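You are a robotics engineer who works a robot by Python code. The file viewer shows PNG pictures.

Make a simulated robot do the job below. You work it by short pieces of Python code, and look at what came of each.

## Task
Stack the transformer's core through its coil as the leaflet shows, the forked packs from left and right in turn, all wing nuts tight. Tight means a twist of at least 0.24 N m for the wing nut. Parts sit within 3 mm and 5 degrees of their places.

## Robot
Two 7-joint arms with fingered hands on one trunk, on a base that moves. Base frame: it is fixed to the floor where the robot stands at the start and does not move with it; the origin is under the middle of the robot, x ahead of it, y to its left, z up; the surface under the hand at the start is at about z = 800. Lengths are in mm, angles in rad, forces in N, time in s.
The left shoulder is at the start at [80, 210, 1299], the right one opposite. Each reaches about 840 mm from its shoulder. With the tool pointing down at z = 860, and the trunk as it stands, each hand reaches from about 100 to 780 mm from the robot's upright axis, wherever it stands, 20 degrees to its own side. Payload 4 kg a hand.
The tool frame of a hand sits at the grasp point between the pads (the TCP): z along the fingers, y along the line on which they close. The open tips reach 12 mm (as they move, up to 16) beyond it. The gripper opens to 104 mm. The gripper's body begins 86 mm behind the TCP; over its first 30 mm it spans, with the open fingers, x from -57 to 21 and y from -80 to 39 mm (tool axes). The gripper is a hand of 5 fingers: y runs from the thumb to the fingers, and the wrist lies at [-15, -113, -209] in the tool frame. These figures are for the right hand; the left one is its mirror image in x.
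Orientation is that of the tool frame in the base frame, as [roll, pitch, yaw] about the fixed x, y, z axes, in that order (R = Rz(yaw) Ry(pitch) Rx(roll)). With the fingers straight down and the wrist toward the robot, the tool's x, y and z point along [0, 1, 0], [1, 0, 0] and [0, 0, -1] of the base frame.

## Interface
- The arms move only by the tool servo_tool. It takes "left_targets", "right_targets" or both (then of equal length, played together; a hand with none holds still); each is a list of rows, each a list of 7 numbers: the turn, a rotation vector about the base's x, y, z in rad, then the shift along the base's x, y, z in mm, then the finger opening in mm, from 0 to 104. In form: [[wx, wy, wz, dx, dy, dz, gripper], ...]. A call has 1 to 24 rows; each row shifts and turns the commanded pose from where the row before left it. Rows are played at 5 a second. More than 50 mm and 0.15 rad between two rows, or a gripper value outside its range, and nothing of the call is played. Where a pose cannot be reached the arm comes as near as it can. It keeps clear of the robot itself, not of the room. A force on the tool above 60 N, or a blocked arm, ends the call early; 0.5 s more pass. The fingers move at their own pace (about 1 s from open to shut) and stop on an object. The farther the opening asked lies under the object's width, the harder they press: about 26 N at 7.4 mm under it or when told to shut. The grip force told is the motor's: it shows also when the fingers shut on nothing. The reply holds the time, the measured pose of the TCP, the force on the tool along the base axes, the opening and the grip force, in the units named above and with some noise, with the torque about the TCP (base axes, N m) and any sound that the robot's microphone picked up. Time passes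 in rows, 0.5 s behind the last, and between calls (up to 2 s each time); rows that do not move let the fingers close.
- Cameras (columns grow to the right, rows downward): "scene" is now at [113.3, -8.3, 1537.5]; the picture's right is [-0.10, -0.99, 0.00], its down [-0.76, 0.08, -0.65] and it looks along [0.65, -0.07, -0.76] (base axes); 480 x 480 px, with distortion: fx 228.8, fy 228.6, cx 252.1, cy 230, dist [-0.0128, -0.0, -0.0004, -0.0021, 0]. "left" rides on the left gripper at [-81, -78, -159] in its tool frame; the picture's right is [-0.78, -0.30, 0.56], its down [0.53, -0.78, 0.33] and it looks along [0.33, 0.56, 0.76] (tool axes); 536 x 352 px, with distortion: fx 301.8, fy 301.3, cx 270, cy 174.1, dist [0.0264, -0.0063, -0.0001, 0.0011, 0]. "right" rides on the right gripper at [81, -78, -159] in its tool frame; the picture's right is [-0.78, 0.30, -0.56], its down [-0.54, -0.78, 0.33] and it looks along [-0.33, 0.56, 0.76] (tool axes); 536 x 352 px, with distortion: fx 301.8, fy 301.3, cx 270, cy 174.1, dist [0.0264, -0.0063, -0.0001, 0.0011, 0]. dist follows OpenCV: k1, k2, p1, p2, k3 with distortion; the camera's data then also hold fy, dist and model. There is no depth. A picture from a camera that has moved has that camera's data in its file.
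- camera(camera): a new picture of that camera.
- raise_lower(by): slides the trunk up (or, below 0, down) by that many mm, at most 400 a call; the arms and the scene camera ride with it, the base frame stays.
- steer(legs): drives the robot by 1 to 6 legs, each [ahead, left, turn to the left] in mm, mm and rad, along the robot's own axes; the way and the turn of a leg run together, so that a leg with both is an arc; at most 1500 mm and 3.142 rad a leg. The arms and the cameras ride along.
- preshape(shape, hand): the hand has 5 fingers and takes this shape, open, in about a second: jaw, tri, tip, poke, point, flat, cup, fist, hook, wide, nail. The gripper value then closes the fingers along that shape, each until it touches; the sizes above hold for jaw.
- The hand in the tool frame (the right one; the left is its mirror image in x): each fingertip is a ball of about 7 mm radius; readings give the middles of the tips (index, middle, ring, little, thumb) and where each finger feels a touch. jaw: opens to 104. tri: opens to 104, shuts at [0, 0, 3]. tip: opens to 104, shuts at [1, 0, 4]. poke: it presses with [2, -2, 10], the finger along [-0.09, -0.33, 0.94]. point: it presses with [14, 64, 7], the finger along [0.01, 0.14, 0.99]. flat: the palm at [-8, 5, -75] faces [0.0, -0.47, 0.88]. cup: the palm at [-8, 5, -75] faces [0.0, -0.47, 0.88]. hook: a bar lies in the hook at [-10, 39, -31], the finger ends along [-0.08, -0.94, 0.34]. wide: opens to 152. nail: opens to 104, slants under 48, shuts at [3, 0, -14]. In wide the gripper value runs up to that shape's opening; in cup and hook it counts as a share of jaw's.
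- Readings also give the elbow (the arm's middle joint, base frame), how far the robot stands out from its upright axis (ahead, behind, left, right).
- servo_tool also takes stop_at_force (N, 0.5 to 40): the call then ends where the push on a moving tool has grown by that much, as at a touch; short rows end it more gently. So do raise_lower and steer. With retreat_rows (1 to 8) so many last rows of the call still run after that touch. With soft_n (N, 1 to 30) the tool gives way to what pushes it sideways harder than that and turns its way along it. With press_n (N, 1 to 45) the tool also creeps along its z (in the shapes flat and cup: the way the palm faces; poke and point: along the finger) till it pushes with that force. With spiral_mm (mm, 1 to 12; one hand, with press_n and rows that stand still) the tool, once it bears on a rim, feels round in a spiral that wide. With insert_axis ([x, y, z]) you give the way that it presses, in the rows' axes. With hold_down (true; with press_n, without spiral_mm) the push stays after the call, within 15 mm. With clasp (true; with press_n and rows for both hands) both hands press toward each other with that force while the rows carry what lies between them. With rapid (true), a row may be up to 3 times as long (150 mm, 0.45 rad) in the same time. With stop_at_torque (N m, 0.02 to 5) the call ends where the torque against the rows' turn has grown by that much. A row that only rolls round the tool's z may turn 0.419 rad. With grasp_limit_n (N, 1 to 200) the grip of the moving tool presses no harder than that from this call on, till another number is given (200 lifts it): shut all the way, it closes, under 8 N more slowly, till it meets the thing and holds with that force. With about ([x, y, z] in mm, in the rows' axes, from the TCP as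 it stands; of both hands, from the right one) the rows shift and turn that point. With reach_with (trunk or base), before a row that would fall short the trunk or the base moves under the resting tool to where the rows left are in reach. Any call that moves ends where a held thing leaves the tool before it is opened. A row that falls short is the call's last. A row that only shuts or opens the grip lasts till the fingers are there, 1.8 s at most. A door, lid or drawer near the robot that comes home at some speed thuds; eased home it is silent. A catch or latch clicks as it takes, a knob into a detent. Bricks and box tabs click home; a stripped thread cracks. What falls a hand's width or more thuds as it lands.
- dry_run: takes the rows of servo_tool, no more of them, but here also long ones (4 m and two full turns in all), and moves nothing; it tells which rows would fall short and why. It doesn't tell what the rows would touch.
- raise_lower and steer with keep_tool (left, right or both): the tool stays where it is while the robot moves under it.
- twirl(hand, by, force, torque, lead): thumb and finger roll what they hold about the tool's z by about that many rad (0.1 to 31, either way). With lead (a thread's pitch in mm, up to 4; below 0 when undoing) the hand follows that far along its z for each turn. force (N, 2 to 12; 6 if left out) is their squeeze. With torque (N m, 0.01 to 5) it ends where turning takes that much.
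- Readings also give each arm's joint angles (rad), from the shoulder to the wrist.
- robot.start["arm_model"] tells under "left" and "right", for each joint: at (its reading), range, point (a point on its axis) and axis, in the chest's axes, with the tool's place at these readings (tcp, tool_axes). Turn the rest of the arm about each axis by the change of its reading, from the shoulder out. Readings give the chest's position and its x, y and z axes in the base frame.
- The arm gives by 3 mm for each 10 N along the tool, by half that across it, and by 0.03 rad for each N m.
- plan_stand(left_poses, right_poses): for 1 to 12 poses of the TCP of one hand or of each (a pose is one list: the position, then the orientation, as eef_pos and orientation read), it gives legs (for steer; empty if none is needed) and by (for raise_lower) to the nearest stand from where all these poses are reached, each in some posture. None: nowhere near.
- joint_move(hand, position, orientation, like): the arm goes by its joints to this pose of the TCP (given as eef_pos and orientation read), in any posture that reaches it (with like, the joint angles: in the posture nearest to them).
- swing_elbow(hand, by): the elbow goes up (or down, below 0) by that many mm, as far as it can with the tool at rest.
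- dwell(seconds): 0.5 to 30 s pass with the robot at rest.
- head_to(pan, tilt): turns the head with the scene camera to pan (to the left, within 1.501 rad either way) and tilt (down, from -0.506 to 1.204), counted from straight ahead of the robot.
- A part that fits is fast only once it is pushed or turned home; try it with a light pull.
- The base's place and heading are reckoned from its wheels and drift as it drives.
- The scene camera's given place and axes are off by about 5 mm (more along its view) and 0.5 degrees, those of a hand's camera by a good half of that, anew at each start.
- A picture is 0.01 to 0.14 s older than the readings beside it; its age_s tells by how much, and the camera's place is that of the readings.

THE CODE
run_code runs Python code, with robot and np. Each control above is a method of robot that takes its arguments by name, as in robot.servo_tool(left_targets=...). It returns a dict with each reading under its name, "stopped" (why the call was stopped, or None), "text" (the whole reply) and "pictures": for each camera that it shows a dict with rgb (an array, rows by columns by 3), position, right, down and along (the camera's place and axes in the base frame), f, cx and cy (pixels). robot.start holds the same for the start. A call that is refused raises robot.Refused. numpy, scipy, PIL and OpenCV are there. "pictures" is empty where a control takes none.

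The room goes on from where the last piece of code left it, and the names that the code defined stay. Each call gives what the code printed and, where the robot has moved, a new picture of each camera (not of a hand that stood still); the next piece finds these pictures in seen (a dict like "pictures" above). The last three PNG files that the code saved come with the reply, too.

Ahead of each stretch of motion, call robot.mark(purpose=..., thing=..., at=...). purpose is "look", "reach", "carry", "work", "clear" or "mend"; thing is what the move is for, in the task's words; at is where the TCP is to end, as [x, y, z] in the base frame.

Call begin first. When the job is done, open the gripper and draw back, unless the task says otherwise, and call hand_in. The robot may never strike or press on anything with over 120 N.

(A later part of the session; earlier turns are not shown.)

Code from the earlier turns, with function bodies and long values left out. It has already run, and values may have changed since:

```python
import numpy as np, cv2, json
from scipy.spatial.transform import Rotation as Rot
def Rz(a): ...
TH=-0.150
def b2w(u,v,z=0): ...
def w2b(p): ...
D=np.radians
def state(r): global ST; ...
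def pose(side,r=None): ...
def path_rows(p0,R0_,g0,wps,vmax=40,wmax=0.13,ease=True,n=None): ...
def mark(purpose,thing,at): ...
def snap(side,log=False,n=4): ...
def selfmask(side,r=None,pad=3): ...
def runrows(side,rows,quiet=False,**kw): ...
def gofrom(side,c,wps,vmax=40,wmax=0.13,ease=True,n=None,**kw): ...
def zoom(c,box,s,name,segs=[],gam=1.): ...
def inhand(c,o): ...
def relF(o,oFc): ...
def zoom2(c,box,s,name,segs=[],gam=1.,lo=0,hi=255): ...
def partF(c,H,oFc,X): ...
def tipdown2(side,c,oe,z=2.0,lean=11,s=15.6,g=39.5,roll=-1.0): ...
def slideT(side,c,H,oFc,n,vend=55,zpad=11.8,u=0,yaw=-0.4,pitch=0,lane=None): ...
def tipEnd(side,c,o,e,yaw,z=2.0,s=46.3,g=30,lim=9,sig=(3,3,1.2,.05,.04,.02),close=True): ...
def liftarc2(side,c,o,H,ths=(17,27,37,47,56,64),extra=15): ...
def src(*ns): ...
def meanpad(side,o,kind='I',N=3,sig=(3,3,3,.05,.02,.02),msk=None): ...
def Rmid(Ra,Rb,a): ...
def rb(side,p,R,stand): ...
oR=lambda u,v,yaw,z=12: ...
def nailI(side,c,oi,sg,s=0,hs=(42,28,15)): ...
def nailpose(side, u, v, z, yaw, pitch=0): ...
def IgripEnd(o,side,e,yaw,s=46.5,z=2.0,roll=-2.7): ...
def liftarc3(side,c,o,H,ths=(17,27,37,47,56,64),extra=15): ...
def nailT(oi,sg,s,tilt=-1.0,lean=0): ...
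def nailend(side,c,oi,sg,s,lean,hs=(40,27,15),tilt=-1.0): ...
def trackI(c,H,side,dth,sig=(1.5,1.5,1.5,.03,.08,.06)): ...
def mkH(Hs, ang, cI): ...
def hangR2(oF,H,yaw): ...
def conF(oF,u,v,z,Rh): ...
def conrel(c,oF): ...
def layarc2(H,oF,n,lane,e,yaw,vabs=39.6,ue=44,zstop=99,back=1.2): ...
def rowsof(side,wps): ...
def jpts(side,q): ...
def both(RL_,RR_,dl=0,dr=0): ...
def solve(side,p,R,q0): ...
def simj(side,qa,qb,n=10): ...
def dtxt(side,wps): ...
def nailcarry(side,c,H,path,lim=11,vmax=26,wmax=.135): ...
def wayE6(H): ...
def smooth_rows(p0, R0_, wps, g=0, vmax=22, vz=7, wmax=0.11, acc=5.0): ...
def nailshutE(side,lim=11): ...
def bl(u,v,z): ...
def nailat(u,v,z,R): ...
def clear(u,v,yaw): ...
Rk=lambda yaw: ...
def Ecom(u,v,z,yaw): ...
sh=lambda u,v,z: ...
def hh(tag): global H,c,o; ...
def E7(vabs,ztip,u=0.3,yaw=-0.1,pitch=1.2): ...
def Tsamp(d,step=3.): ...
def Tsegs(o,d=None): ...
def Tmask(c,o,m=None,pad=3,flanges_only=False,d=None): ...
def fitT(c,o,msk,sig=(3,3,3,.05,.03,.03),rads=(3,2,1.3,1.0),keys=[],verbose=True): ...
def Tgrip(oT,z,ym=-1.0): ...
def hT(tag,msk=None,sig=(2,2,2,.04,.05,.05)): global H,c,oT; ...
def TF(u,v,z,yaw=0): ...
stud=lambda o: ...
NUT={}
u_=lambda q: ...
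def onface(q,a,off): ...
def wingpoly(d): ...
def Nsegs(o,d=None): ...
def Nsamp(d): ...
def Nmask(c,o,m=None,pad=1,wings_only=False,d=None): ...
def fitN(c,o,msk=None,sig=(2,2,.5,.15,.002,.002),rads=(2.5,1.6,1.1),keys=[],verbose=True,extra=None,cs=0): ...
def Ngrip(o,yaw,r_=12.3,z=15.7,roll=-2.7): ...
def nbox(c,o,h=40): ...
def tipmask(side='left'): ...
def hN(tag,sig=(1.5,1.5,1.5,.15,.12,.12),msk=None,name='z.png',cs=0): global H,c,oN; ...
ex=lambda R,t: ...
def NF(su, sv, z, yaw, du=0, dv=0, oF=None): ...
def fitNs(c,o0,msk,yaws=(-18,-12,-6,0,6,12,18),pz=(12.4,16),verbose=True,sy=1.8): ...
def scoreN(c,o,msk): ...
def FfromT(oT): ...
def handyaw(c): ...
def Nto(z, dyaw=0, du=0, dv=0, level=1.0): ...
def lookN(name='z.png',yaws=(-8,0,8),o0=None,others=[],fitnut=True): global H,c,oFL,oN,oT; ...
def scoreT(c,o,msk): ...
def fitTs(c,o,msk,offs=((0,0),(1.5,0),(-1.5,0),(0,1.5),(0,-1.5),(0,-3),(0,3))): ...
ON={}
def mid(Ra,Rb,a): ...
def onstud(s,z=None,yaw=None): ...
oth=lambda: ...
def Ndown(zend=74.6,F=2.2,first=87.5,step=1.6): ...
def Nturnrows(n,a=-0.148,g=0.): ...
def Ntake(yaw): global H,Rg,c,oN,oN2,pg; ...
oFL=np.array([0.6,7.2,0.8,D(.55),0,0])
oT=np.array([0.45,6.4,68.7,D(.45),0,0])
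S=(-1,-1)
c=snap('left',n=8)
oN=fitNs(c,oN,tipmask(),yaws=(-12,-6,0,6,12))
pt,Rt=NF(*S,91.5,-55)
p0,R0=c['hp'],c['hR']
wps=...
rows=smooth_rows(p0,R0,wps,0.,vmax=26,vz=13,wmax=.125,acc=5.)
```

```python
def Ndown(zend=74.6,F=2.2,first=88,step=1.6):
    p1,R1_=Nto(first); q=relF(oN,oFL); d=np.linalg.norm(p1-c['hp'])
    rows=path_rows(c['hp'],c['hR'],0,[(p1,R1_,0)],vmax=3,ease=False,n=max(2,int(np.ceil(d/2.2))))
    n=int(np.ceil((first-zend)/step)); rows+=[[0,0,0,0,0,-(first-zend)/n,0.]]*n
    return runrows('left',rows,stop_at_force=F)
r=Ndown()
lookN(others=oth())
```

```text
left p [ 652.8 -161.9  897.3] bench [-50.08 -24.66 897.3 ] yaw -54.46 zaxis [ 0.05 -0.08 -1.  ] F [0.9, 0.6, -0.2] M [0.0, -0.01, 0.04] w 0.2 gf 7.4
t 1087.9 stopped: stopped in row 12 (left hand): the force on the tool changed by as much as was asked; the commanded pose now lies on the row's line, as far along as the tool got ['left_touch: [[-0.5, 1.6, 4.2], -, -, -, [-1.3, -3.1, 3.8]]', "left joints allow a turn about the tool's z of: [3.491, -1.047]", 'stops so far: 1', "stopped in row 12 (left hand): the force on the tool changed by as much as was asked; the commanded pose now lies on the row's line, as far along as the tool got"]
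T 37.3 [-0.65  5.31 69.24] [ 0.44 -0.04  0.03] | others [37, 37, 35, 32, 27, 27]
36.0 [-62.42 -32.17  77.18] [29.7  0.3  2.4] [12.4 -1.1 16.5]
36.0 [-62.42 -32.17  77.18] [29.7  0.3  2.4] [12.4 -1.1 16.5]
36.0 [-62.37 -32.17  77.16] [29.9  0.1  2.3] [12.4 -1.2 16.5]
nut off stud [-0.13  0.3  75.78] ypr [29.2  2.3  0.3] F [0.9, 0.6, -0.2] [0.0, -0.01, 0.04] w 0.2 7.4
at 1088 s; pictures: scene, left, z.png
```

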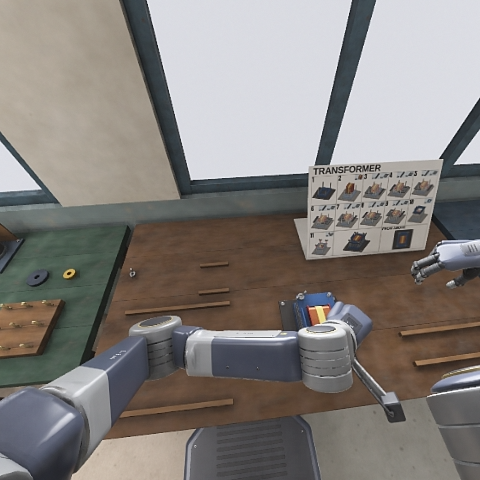

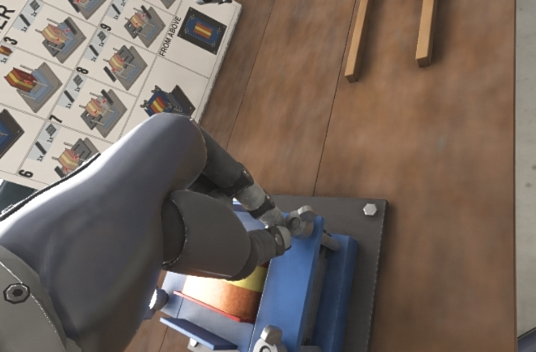

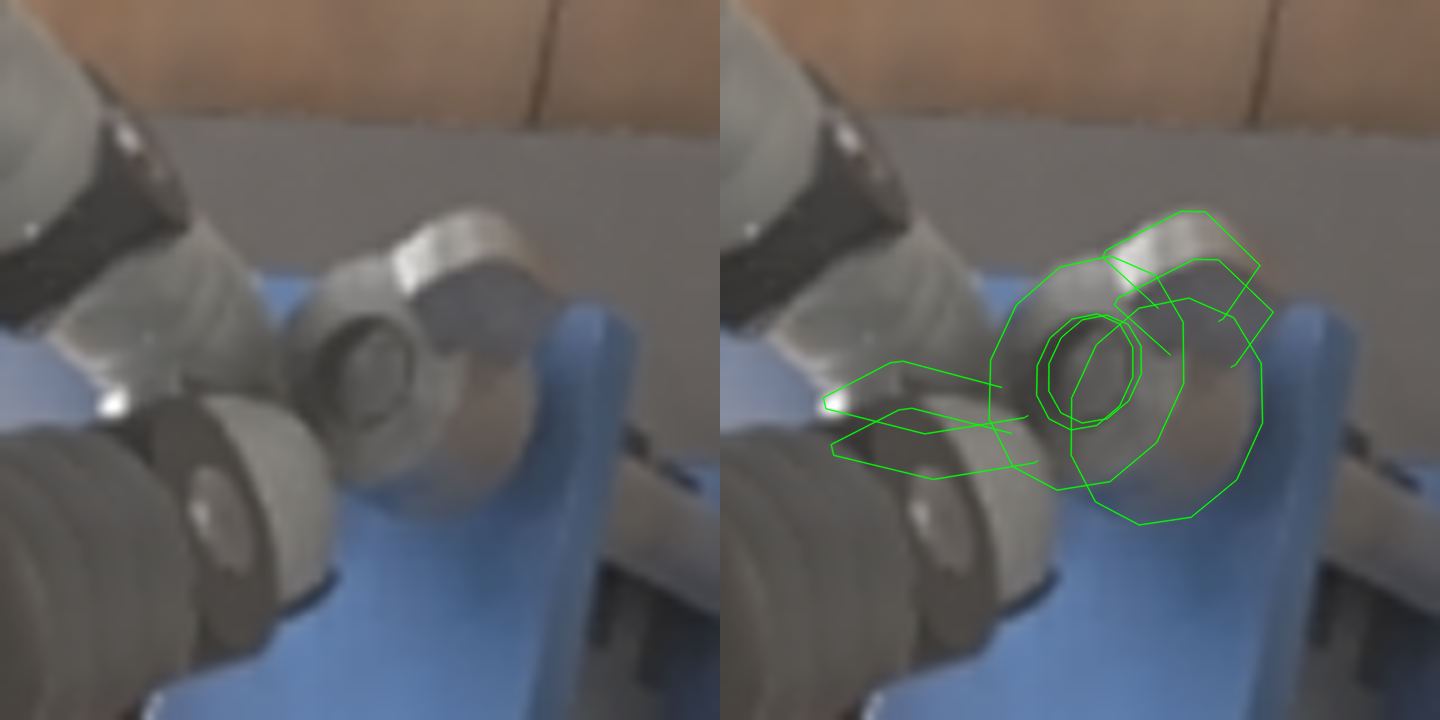

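```python
rows,pp=Nturnrows(13); t=robot.dry_run(left_targets=rows)['text']; print(t[:100])
if t.startswith('every row'):
    mark('work','wing nut',pp)
    r=runrows('left',rows,stop_at_torque=0.15)
    lookN(others=oth())
```

```text
every row is in reach
left fingertips at the last pose, as now bent (base frame): [[633.0, -180.0, 8
left p [ 640.  -180.1  896.9] bench [-60.01 -44.57 896.9 ] yaw -164.65 zaxis [-0.1  -0.02 -0.99] F [2.3, 4.7, -0.8] M [0.02, 0.0, -0.01] w 0.2 gf 12.7
t 1090.9 stopped: None ['left_touch: [[-2.7, 0.4, 4.4], -, -, -, [-2.1, -4.2, 4.4]]', "left joints allow a turn about the tool's z of: [0.698, -4.363]", 'stops so far: 1']
T 44.4 [-0.61  6.87 68.44] [ 0.47 -0.09  0.06] | others [33, 33, 33, 32, 26, 11]
27.7 [-61.57 -29.33  78.25] [-86.3   0.5   7.8] [13.4 -0.8 17.3]
27.7 [-61.57 -29.33  78.25] [-86.3   0.5   7.8] [13.4 -0.8 17.3]
26.9 [-61.54 -29.29  78.31] [-86.6   0.6   7.9] [13.4 -0.8 17.3]
nut off stud [ 0.66  1.6  77.6 ] ypr [-86.9   7.9   0.6] F [2.3, 4.7, -0.8] [0.02, 0.0, -0.01] w 0.2 12.7
at 1091 s; pictures: scene, left, z.png
```

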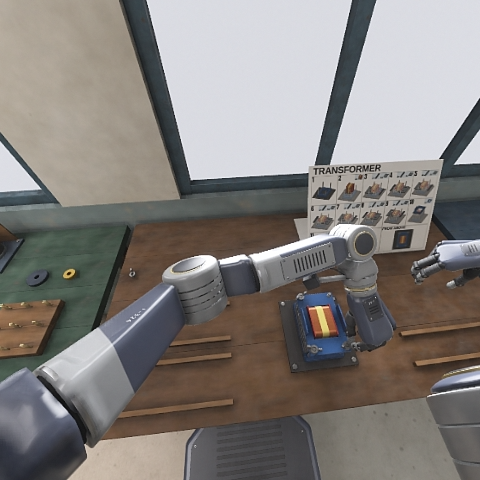

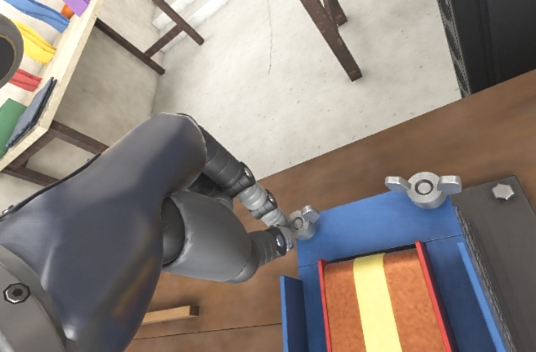

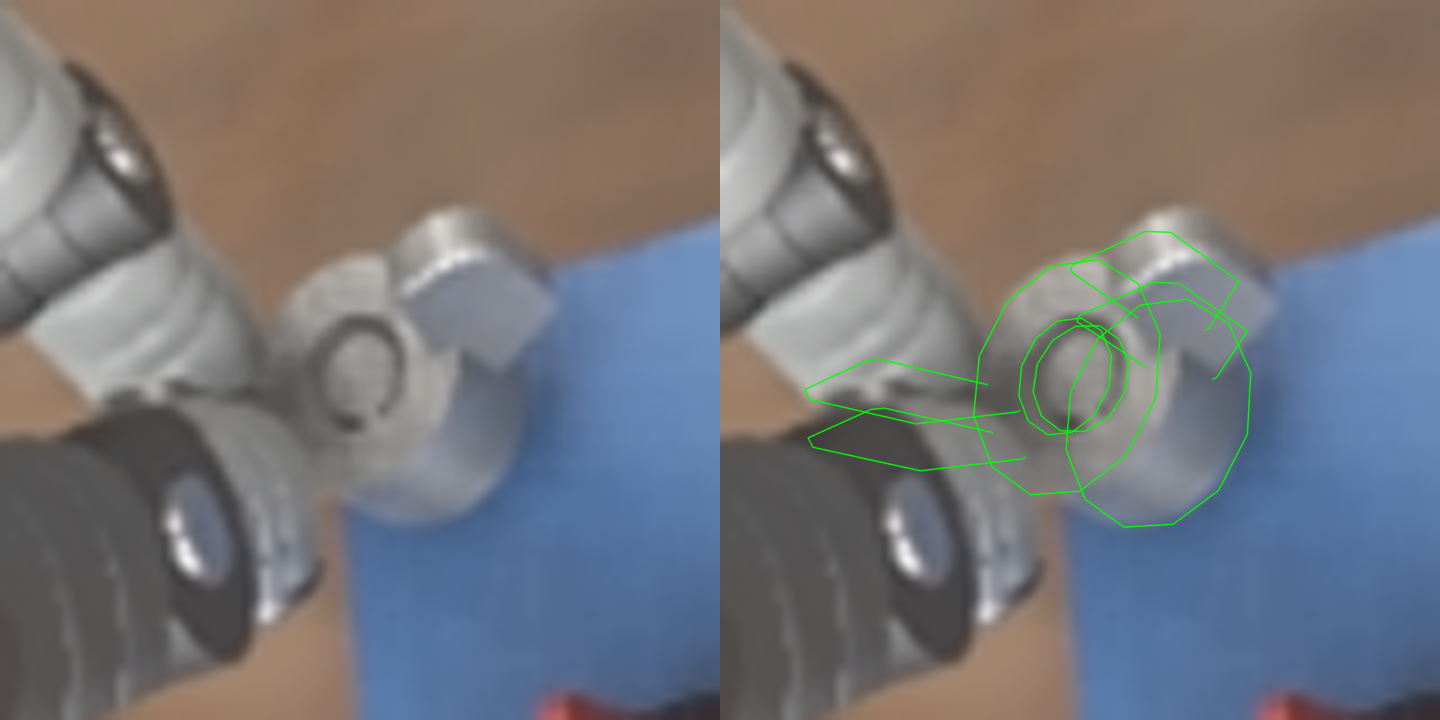

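```python
def fitON(s,msk=None,yaws=(-10,0,10),zs=(0,),verbose=True,base=None):
    out=[]; z0,a0=ON[s] if base is None else base
    for a in yaws:
        for dz in zs:
            o_=onstud(s,z0+dz,a0+a)
            try: x=fitN(c,o_,msk,sig=(.35,.35,1.,.15,.002,.002),rads=(2.2,1.5,1.1),verbose=False); out.append((scoreN(c,x,msk),x))
            except Exception as e: pass
    out.sort(key=lambda a:-a[0]); x=out[0][1]; q=relF(x,oFL)
    if verbose: print(s,'score',round(out[0][0],1),'off',(q[:3]-[s[0]*62.15,s[1]*38,0]).round(2),'yaw',round(q[3],1))
    return x,q,out[0][0]
ON[(-1,-1)]=[75.3,-82.]
x,q,_=fitON((-1,-1),tipmask()); x2,q2,_=fitON((-1,1),selfmask('left'))
zoom(c,(250,150,490,270),5,'z.png',Nsegs(x)+Nsegs(x2)+stud(oFL),gam=.8)
pg,Rg,oN2=Ngrip(NUT['N4'],-72); p0,R0=pose('left')
pa=p0+[0,0,32]; pb=b2w(60,170,935); pc=b2w(190,470,880); ph=pg+[0,0,32]
wps=[(pa,R0),(pb,mid(R0,Rg,.45)),(pc,mid(R0,Rg,.95)),(ph,Rg)]
t=dtxt('left',[(*w,16) for w in wps]+[(pg,Rg,16)]); print(t,w2b(pg))
rows=smooth_rows(p0,R0,wps,16.,vmax=46,vz=17,wmax=.125,acc=12.)
P_=p0+np.cumsum(np.array(rows)[:,3:6],0); print(len(rows),np.array([w2b(p) for p in P_]).round(0).tolist())
```

```text
(-1, -1) score 31.0 off [-0.21 -0.01 75.91] yaw -80.0
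(-1, 1) score 57.9 off [-0.14  0.33 75.79] yaw -109.8
every row is in reach [229.44 536.76 818.47]
20 [[-60.0, -45.0, 901.0], [-60.0, -44.0, 909.0], [-54.0, -34.0, 917.0], [-44.0, -15.0, 926.0], [-28.0, 13.0, 931.0], [-8.0, 49.0, 932.0], [13.0, 85.0, 933.0], [33.0, 122.0, 933.0], [52.0, 159.0, 932.0], [71.0, 198.0, 928.0], [90.0, 238.0, 923.0], [107.0, 279.0, 915.0], [125.0, 320.0, 908.0], [143.0, 361.0, 900.0], [160.0, 402.0, 892.0], [179.0, 442.0, 883.0], [198.0, 481.0, 872.0], [213.0, 509.0, 862.0], [224.0, 528.0, 854.0], [229.0, 537.0, 850.0]]
at 1091 s; pictures: scene, z.png
```

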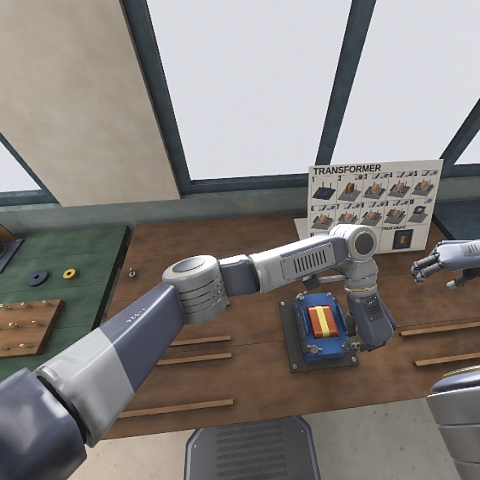

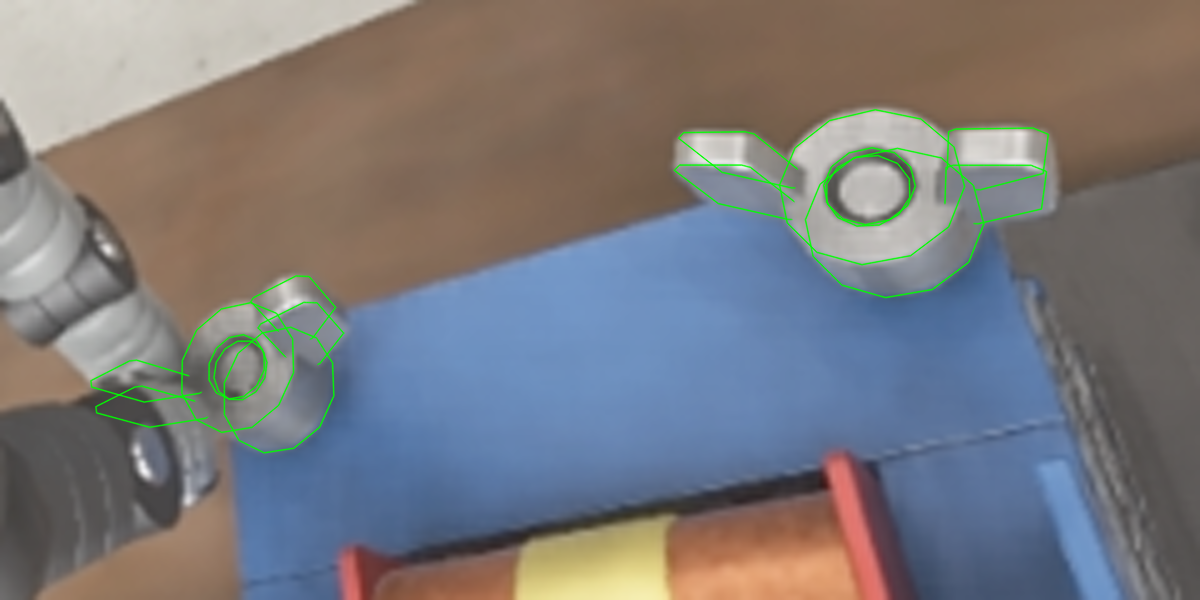

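```python
ON[(-1,-1)]=[75.4,-80.]; ON[(-1,1)]=[75.4,-110.]
mark('clear','wing nut',pa)
r=runrows('left',[[0,0,0,0,0,0,16.]],quiet=True,grasp_limit_n=7)
mark('reach','wing nut',pg)
r=runrows('left',rows)
c=snap('left',n=8)
zoom2(c,nbox(c,oN2,60),6,'z.png',Nsegs(oN2),gam=.8); print(nbox(c,oN2,60))
```

```text
left p [1014.   351.3  847.6] bench [230.38 536.75 847.6 ] yaw -71.67 zaxis [ 0.01 -0.05 -1.  ] F [-0.5, -0.1, -0.4] M [0.03, -0.02, 0.0] w 14.8 gf 0.1
t 1097.3 stopped: None ["left joints allow a turn about the tool's z of: [1.047, -3.142]", 'stops so far: 1']
(255, 169, 375, 289)
at 1097 s; pictures: scene, left, z.png
```

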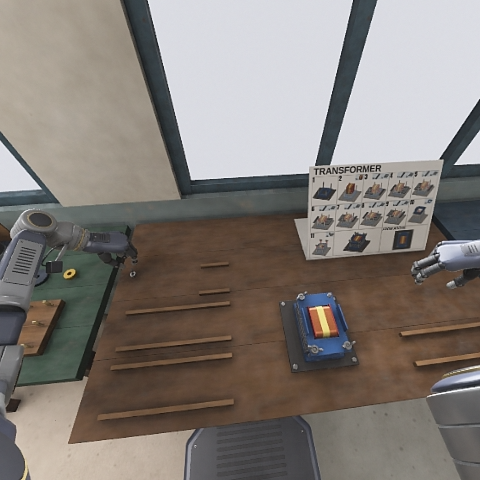

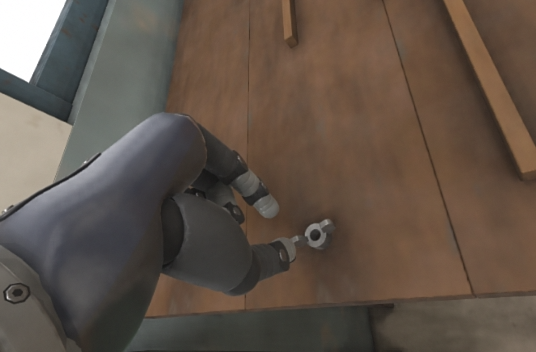

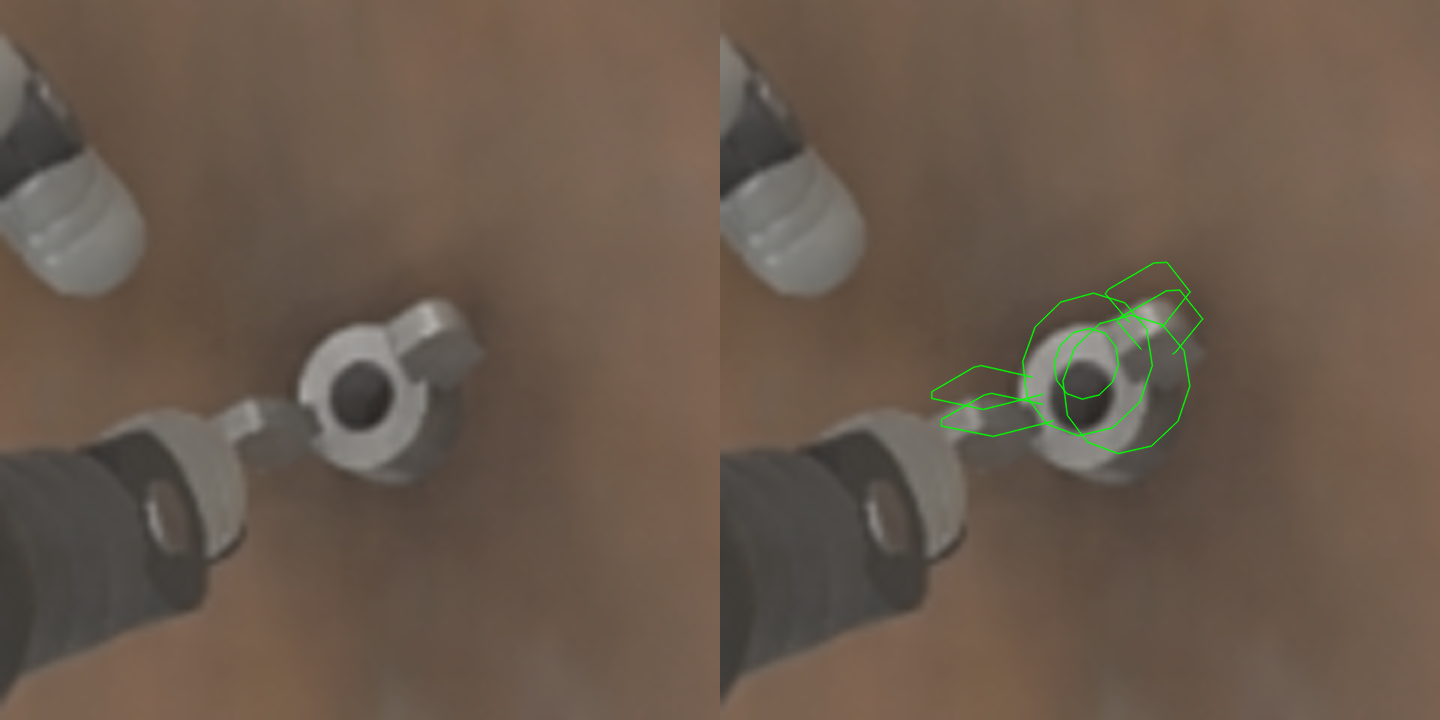

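```python
oN2=fitN(c,oN2,tipmask(),sig=(3,3,.4,.15,.002,.002),cs=6)
pg,Rg,oN2=Ngrip(oN2,-72); print('to go',Rz(-TH)@(pg-c['hp']),np.degrees(Rot.from_matrix(Rg@c['hR'].T).as_rotvec()).round(1))
zoom2(c,nbox(c,oN2,40),9,'z.png',Nsegs(oN2),gam=.8)
print(fitN(c,oN2,tipmask(),sig=(3,3,4,.15,.002,.002)))
```

```text
N [218.15 535.69  -1.34] [16.8 -0.   0. ] {} n 65 med 0.11 sd [0.19 0.12 0.36] [0.3 0.1 0.1]
to go [ -0.47   3.14 -29.65] [ 0.1  0.1 -1.4]
N [219.04 535.12  -3.17] [16.8 -0.   0.1] {} n 66 med 0.06 sd [0.41 0.27 0.84] [0.3 0.1 0.1]
[219.04 535.12  -3.17   0.29  -0.     0.  ]
at 1097 s; pictures: z.png
```

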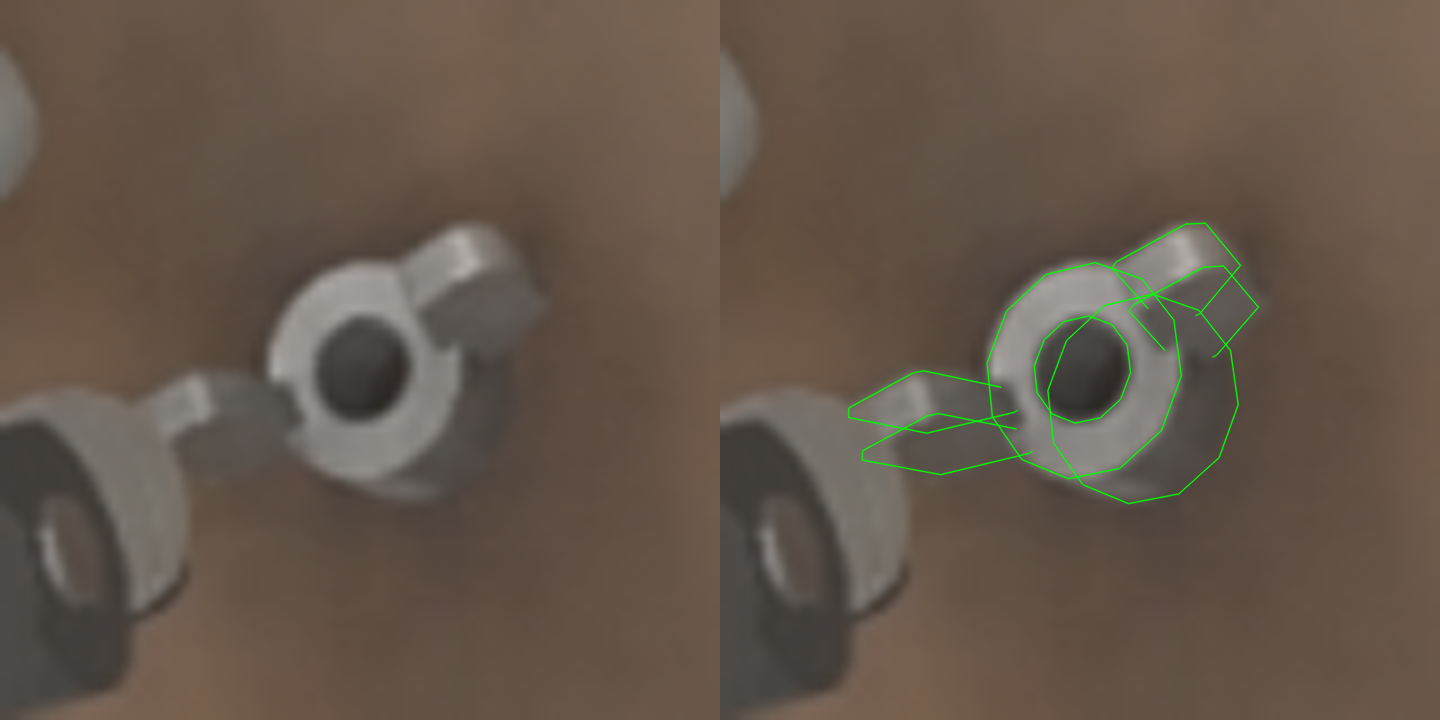

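```python
o_=oN2.copy(); o_[2]=-2.0; o_[:2]=[218.5,535.5]; oN2=fitN(c,o_,tipmask(),sig=(3,3,.4,.15,.002,.002)); pg,Rg,oN2=Ngrip(oN2,-72)
print(Ntake(-72))
```

```text
N [218.57 535.42  -2.2 ] [16.8 -0.   0.1] {} n 66 med 0.08 sd [0.19 0.12 0.36] [0.3 0.1 0.1]
left p [1012.2  355.   821. ] bench [228.04 540.14 821.  ] yaw -73.08 zaxis [-0.   -0.05 -1.  ] F [-0.2, -1.0, -0.3] M [-0.01, 0.0, 0.02] w 14.8 gf 0.2
t 1098.7 stopped: None ["left joints allow a turn about the tool's z of: [0.873, -4.189]", 'stops so far: 1']
N [218.4  534.32  -2.25] [16.8 -0.   0.1] {} n 65 med 0.1 sd [0.17 0.11 0.27] [0.3 0.1 0.1]
to go (tool) [2.22 0.06 3.42] [-0.2 -0.4 -0. ]
False
at 1099 s; pictures: scene, left, a.png
```

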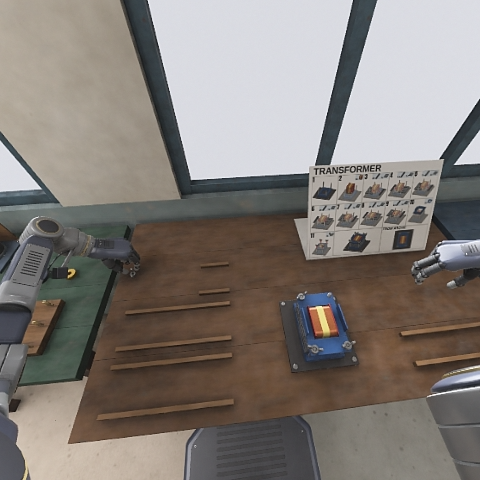

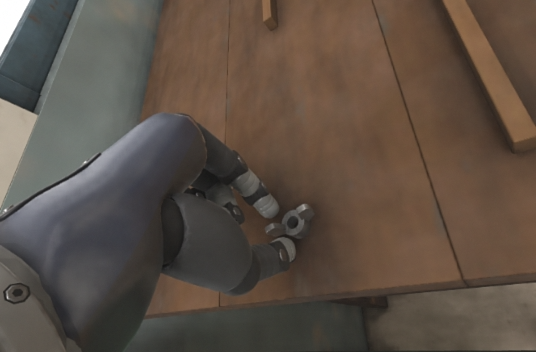

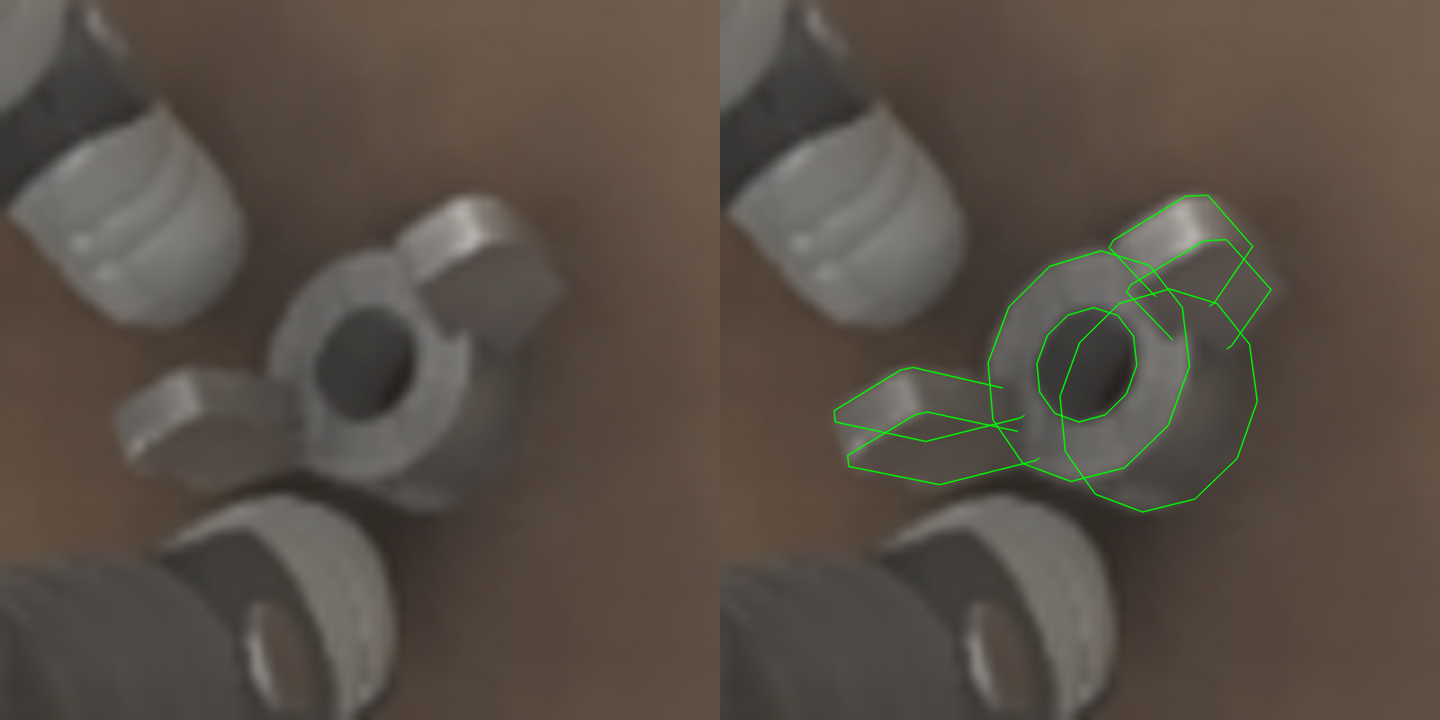

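```python
r=gofrom('left',c,[(pg,Rg,16)],n=2,ease=False)
c=snap('left',n=8); oN2=fitN(c,oN2,tipmask(),sig=(3,3,.4,.15,.002,.002),cs=2)
pg,Rg,oN2=Ngrip(oN2,-72); e=c['hR'].T@(pg-c['hp']); print('to go (tool)',e.round(2))
if abs(e[0])<1.3 and abs(e[1])<1.6 and abs(e[2])<1.6:
    r=runrows('left',[[0,0,0,0,0,0,0.]],grasp_limit_n=7)
    c=snap('left',n=8); oN=fitNs(c,oN2,tipmask(),yaws=(-12,-6,0,6,12)); H=inhand(c,oN)
    zoom2(c,nbox(c,oN,40),9,'z.png',Nsegs(oN),gam=.8)
```

```text
left p [1015.6  354.4  816.8] bench [231.49 540.06 816.8 ] yaw -73.21 zaxis [ 0.01 -0.05 -1.  ] F [0.3, -1.2, -0.8] M [-0.01, 0.01, 0.03] w 14.8 gf 0.0
t 1099.7 stopped: None ["left joints allow a turn about the tool's z of: [0.698, -4.189]", 'stops so far: 1']
N [219.7  534.38  -2.09] [16.8 -0.1  0.1] {} n 67 med 0.08 sd [0.21 0.15 0.34] [0.3 0.1 0.1]
to go (tool) [0.03 0.97 0.05]
left p [1015.6  354.4  816.7] bench [231.49 540.06 816.7 ] yaw -73.21 zaxis [ 0.01 -0.05 -1.  ] F [-0.5, 0.2, -0.1] M [-0.03, 0.03, -0.01] w 0.2 gf 6.7
t 1100.8 stopped: None ['left_mean force: [0.15, 0.09, 0.06]', 'left_touch: [[-0.3, 0.4, 4.3], -, -, -, [-0.5, -2.8, 2.8]]', 'right_mean force: [-0.07, -0.02, -0.18]', "left joints allow a turn about the tool's z of: [0.698, -4.189]", 'stops so far: 1']
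46.7 [218.91 536.89  -2.42] [12.3  0.4 -0.8] [12.7 -0.5 15.6]
46.6 [219.03 536.77  -2.6 ] [12.6  0.2 -0.8] [12.6 -0.5 15.8]
40.5 [219.29 536.06  -2.82] [13.8 -2.5 -0.7] [12.5 -0.7 16. ]
at 1101 s; pictures: scene, left, z.png
```

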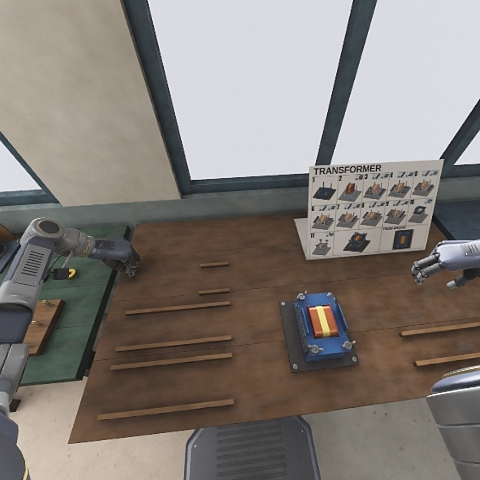

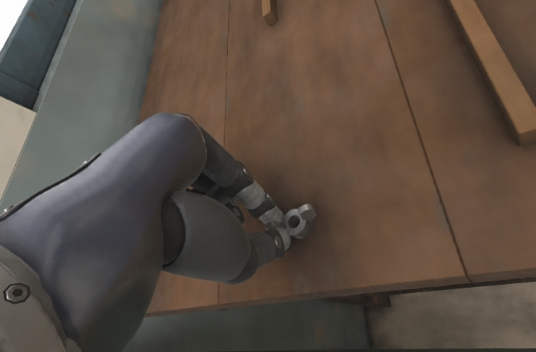

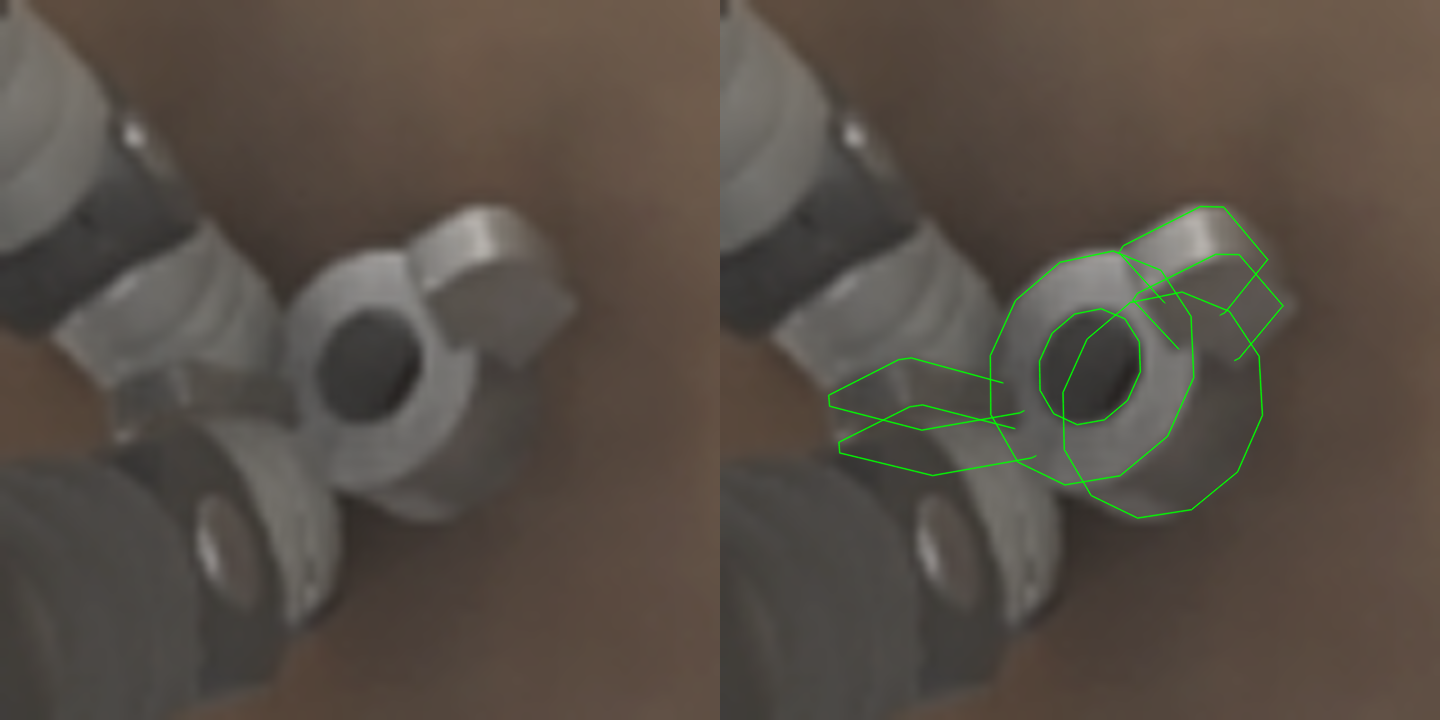

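```python
oFL=np.array([0.8,6.8,0.5,D(.55),0,0]); oT=np.array([0.65,6.0,68.4,D(.45),0,0])
S=(1,-1); pt,Rt=NF(*S,91.5,-5); p0,R0=c['hp'],c['hR']
wps=[(p0+[0,0,18],R0),(b2w(170,300,895),mid(R0,Rt,.4)),(b2w(100,50,928),mid(R0,Rt,.85)),(pt+Rz(TH)@[6,8,9],mid(R0,Rt,.98)),(pt,Rt)]
t=dtxt('left',[(*w,0) for w in wps]); print(w2b(pt),t)
rows=smooth_rows(p0,R0,wps,0.,vmax=40,vz=12,wmax=.125,acc=3.5)
rows=smooth_rows(p0,R0,wps,0.,vmax=40,vz=12,wmax=.125,acc=4.5) if len(rows)>24 else rows
P_=p0+np.cumsum(np.array(rows)[:,3:6],0); print(len(rows),np.array([w2b(p) for p in P_]).round(0).tolist())
if t.startswith('every') and len(rows)<=24:
    mark('carry','wing nut',NF(*S,75.7,-5)[0])
    r=runrows('left',rows)
    lookN(others=oth())
    zoom(c,(0,0,536,352),2,'l.png',Tsegs(oT)+stud(oFL)+Nsegs(oN),gam=.8)
```

```text
[ 65.2  -17.03 911.37] every row is in reach
21 [[232.0, 540.0, 820.0], [231.0, 536.0, 824.0], [228.0, 525.0, 830.0], [223.0, 507.0, 839.0], [217.0, 481.0, 849.0], [208.0, 447.0, 858.0], [198.0, 410.0, 868.0], [189.0, 373.0, 877.0], [179.0, 336.0, 885.0], [169.0, 298.0, 893.0], [159.0, 260.0, 899.0], [148.0, 223.0, 905.0], [138.0, 185.0, 910.0], [127.0, 147.0, 915.0], [116.0, 110.0, 919.0], [104.0, 73.0, 922.0], [91.0, 40.0, 921.0], [81.0, 14.0, 919.0], [73.0, -3.0, 916.0], [67.0, -14.0, 913.0], [65.0, -17.0, 911.0]]
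left p [ 767.6 -172.9  911.1] bench [ 65.08 -18.38 911.1 ] yaw -4.55 zaxis [ 0.05 -0.02 -1.  ] F [-0.3, -0.3, -0.4] M [0.01, -0.03, 0.02] w 0.1 gf 7.3
t 1105.5 stopped: None ['left_touch: [[-0.9, 1.5, 4.0], -, -, -, [-1.4, -1.7, 4.1]]', "left joints allow a turn about the tool's z of: [2.967, -0.698]", 'stops so far: 1']
T 22.0 [ 0.48  6.45 67.9 ] [ 0.37  0.04 -0.04] | others [22, 22, 22, 22, 9, 8]
39.0 [ 63.41 -31.16  90.62] [84.1  2.4 -3.2] [13.2  0.5 15.6]
39.0 [ 63.41 -31.16  90.62] [84.1  2.4 -3.2] [13.2  0.5 15.6]
38.2 [ 63.47 -31.59  90.64] [83.8  1.6 -0.9] [13.   0.5 16.1]
nut off stud [ 0.34 -0.9  90.6 ] ypr [83.6 -3.2  2.5] F [-0.3, -0.3, -0.4] [0.01, -0.03, 0.02] w 0.1 7.3
at 1106 s; pictures: scene, left, z.png, l.png
```

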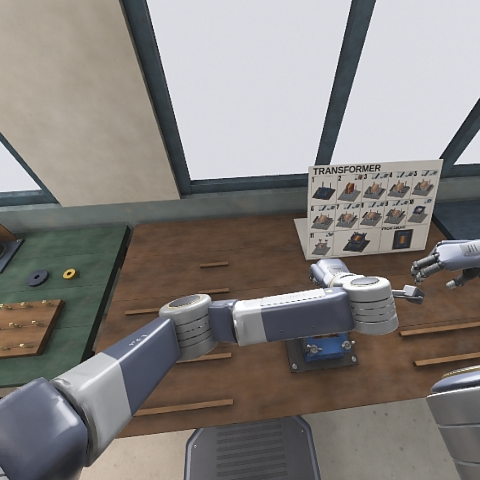

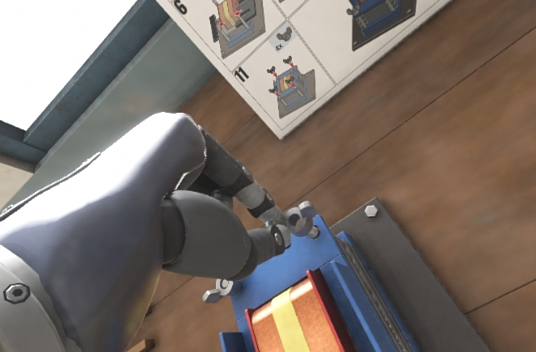

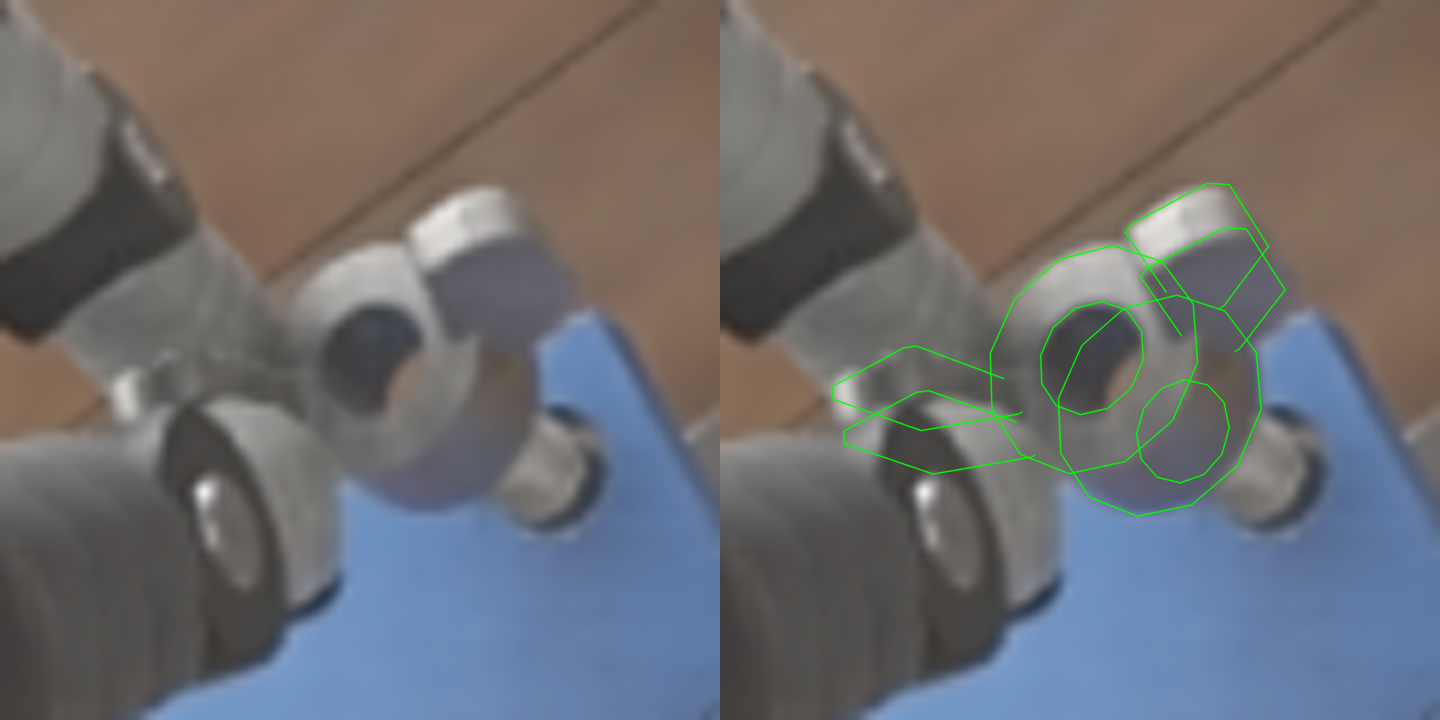

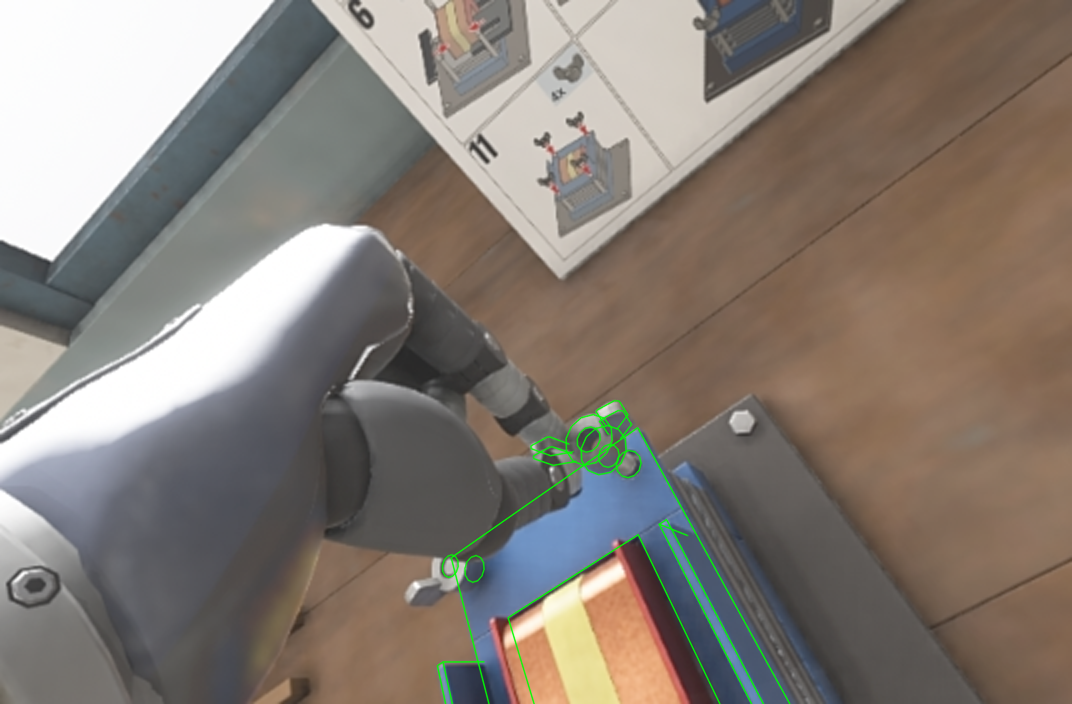

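```python
def Ndown(zend=74.6,F=2.2,first=88,step=1.6,level=1.,dv=0):
    p1,R1_=Nto(first,level=level,dv=dv); q=relF(oN,oFL); d=np.linalg.norm(p1-c['hp'])
    rows=path_rows(c['hp'],c['hR'],0,[(p1,R1_,0)],vmax=3,ease=False,n=max(2,int(np.ceil(d/2.2))))
    n=int(np.ceil((first-zend)/step)); rows+=[[0,0,0,0,0,-(first-zend)/n,0.]]*n
    return runrows('left',rows,stop_at_force=F)
r=Ndown(level=.7,dv=.15)
lookN(others=oth())
```

```text
left p [ 766.3 -170.2  894.4] bench [ 63.39 -15.91 894.4 ] yaw -4.47 zaxis [ 0.07 -0.06 -1.  ] F [2.2, -1.7, -1.1] M [-0.01, -0.02, 0.02] w 0.1 gf 6.9
t 1108.5 stopped: stopped in row 11 (left hand): the force on the tool changed by as much as was asked; the commanded pose now lies on the row's line, as far along as the tool got ['left_touch: [[-1.3, 2.2, 4.5], -, -, -, [-1.0, -1.7, 2.8]]', "left joints allow a turn about the tool's z of: [3.142, -1.571]", 'stops so far: 1', "stopped in row 11 (left hand): the force on the tool changed by as much as was asked; the commanded pose now lies on the row's line, as far along as the tool got"]
T 23.7 [ 1.1   5.36 69.02] [ 0.41  0.05 -0.08] | others [24, 24, 20, 16, 12, 5]
41.5 [ 64.87 -30.98  76.09] [88.6 -0.8  0.3] [13.2  0.4 15.8]
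41.3 [ 65.07 -30.89  75.83] [88.9 -1.   0.2] [13.1  0.5 16. ]
38.7 [ 64.82 -31.    76.12] [88.2 -0.6  0.3] [13.2  0.5 15.8]
nut off stud [ 1.16  0.31 74.91] ypr [88.1  0.3 -0.7] F [2.2, -1.7, -1.1] [-0.01, -0.02, 0.02] w 0.1 6.9
at 1108 s; pictures: scene, left, z.png
```

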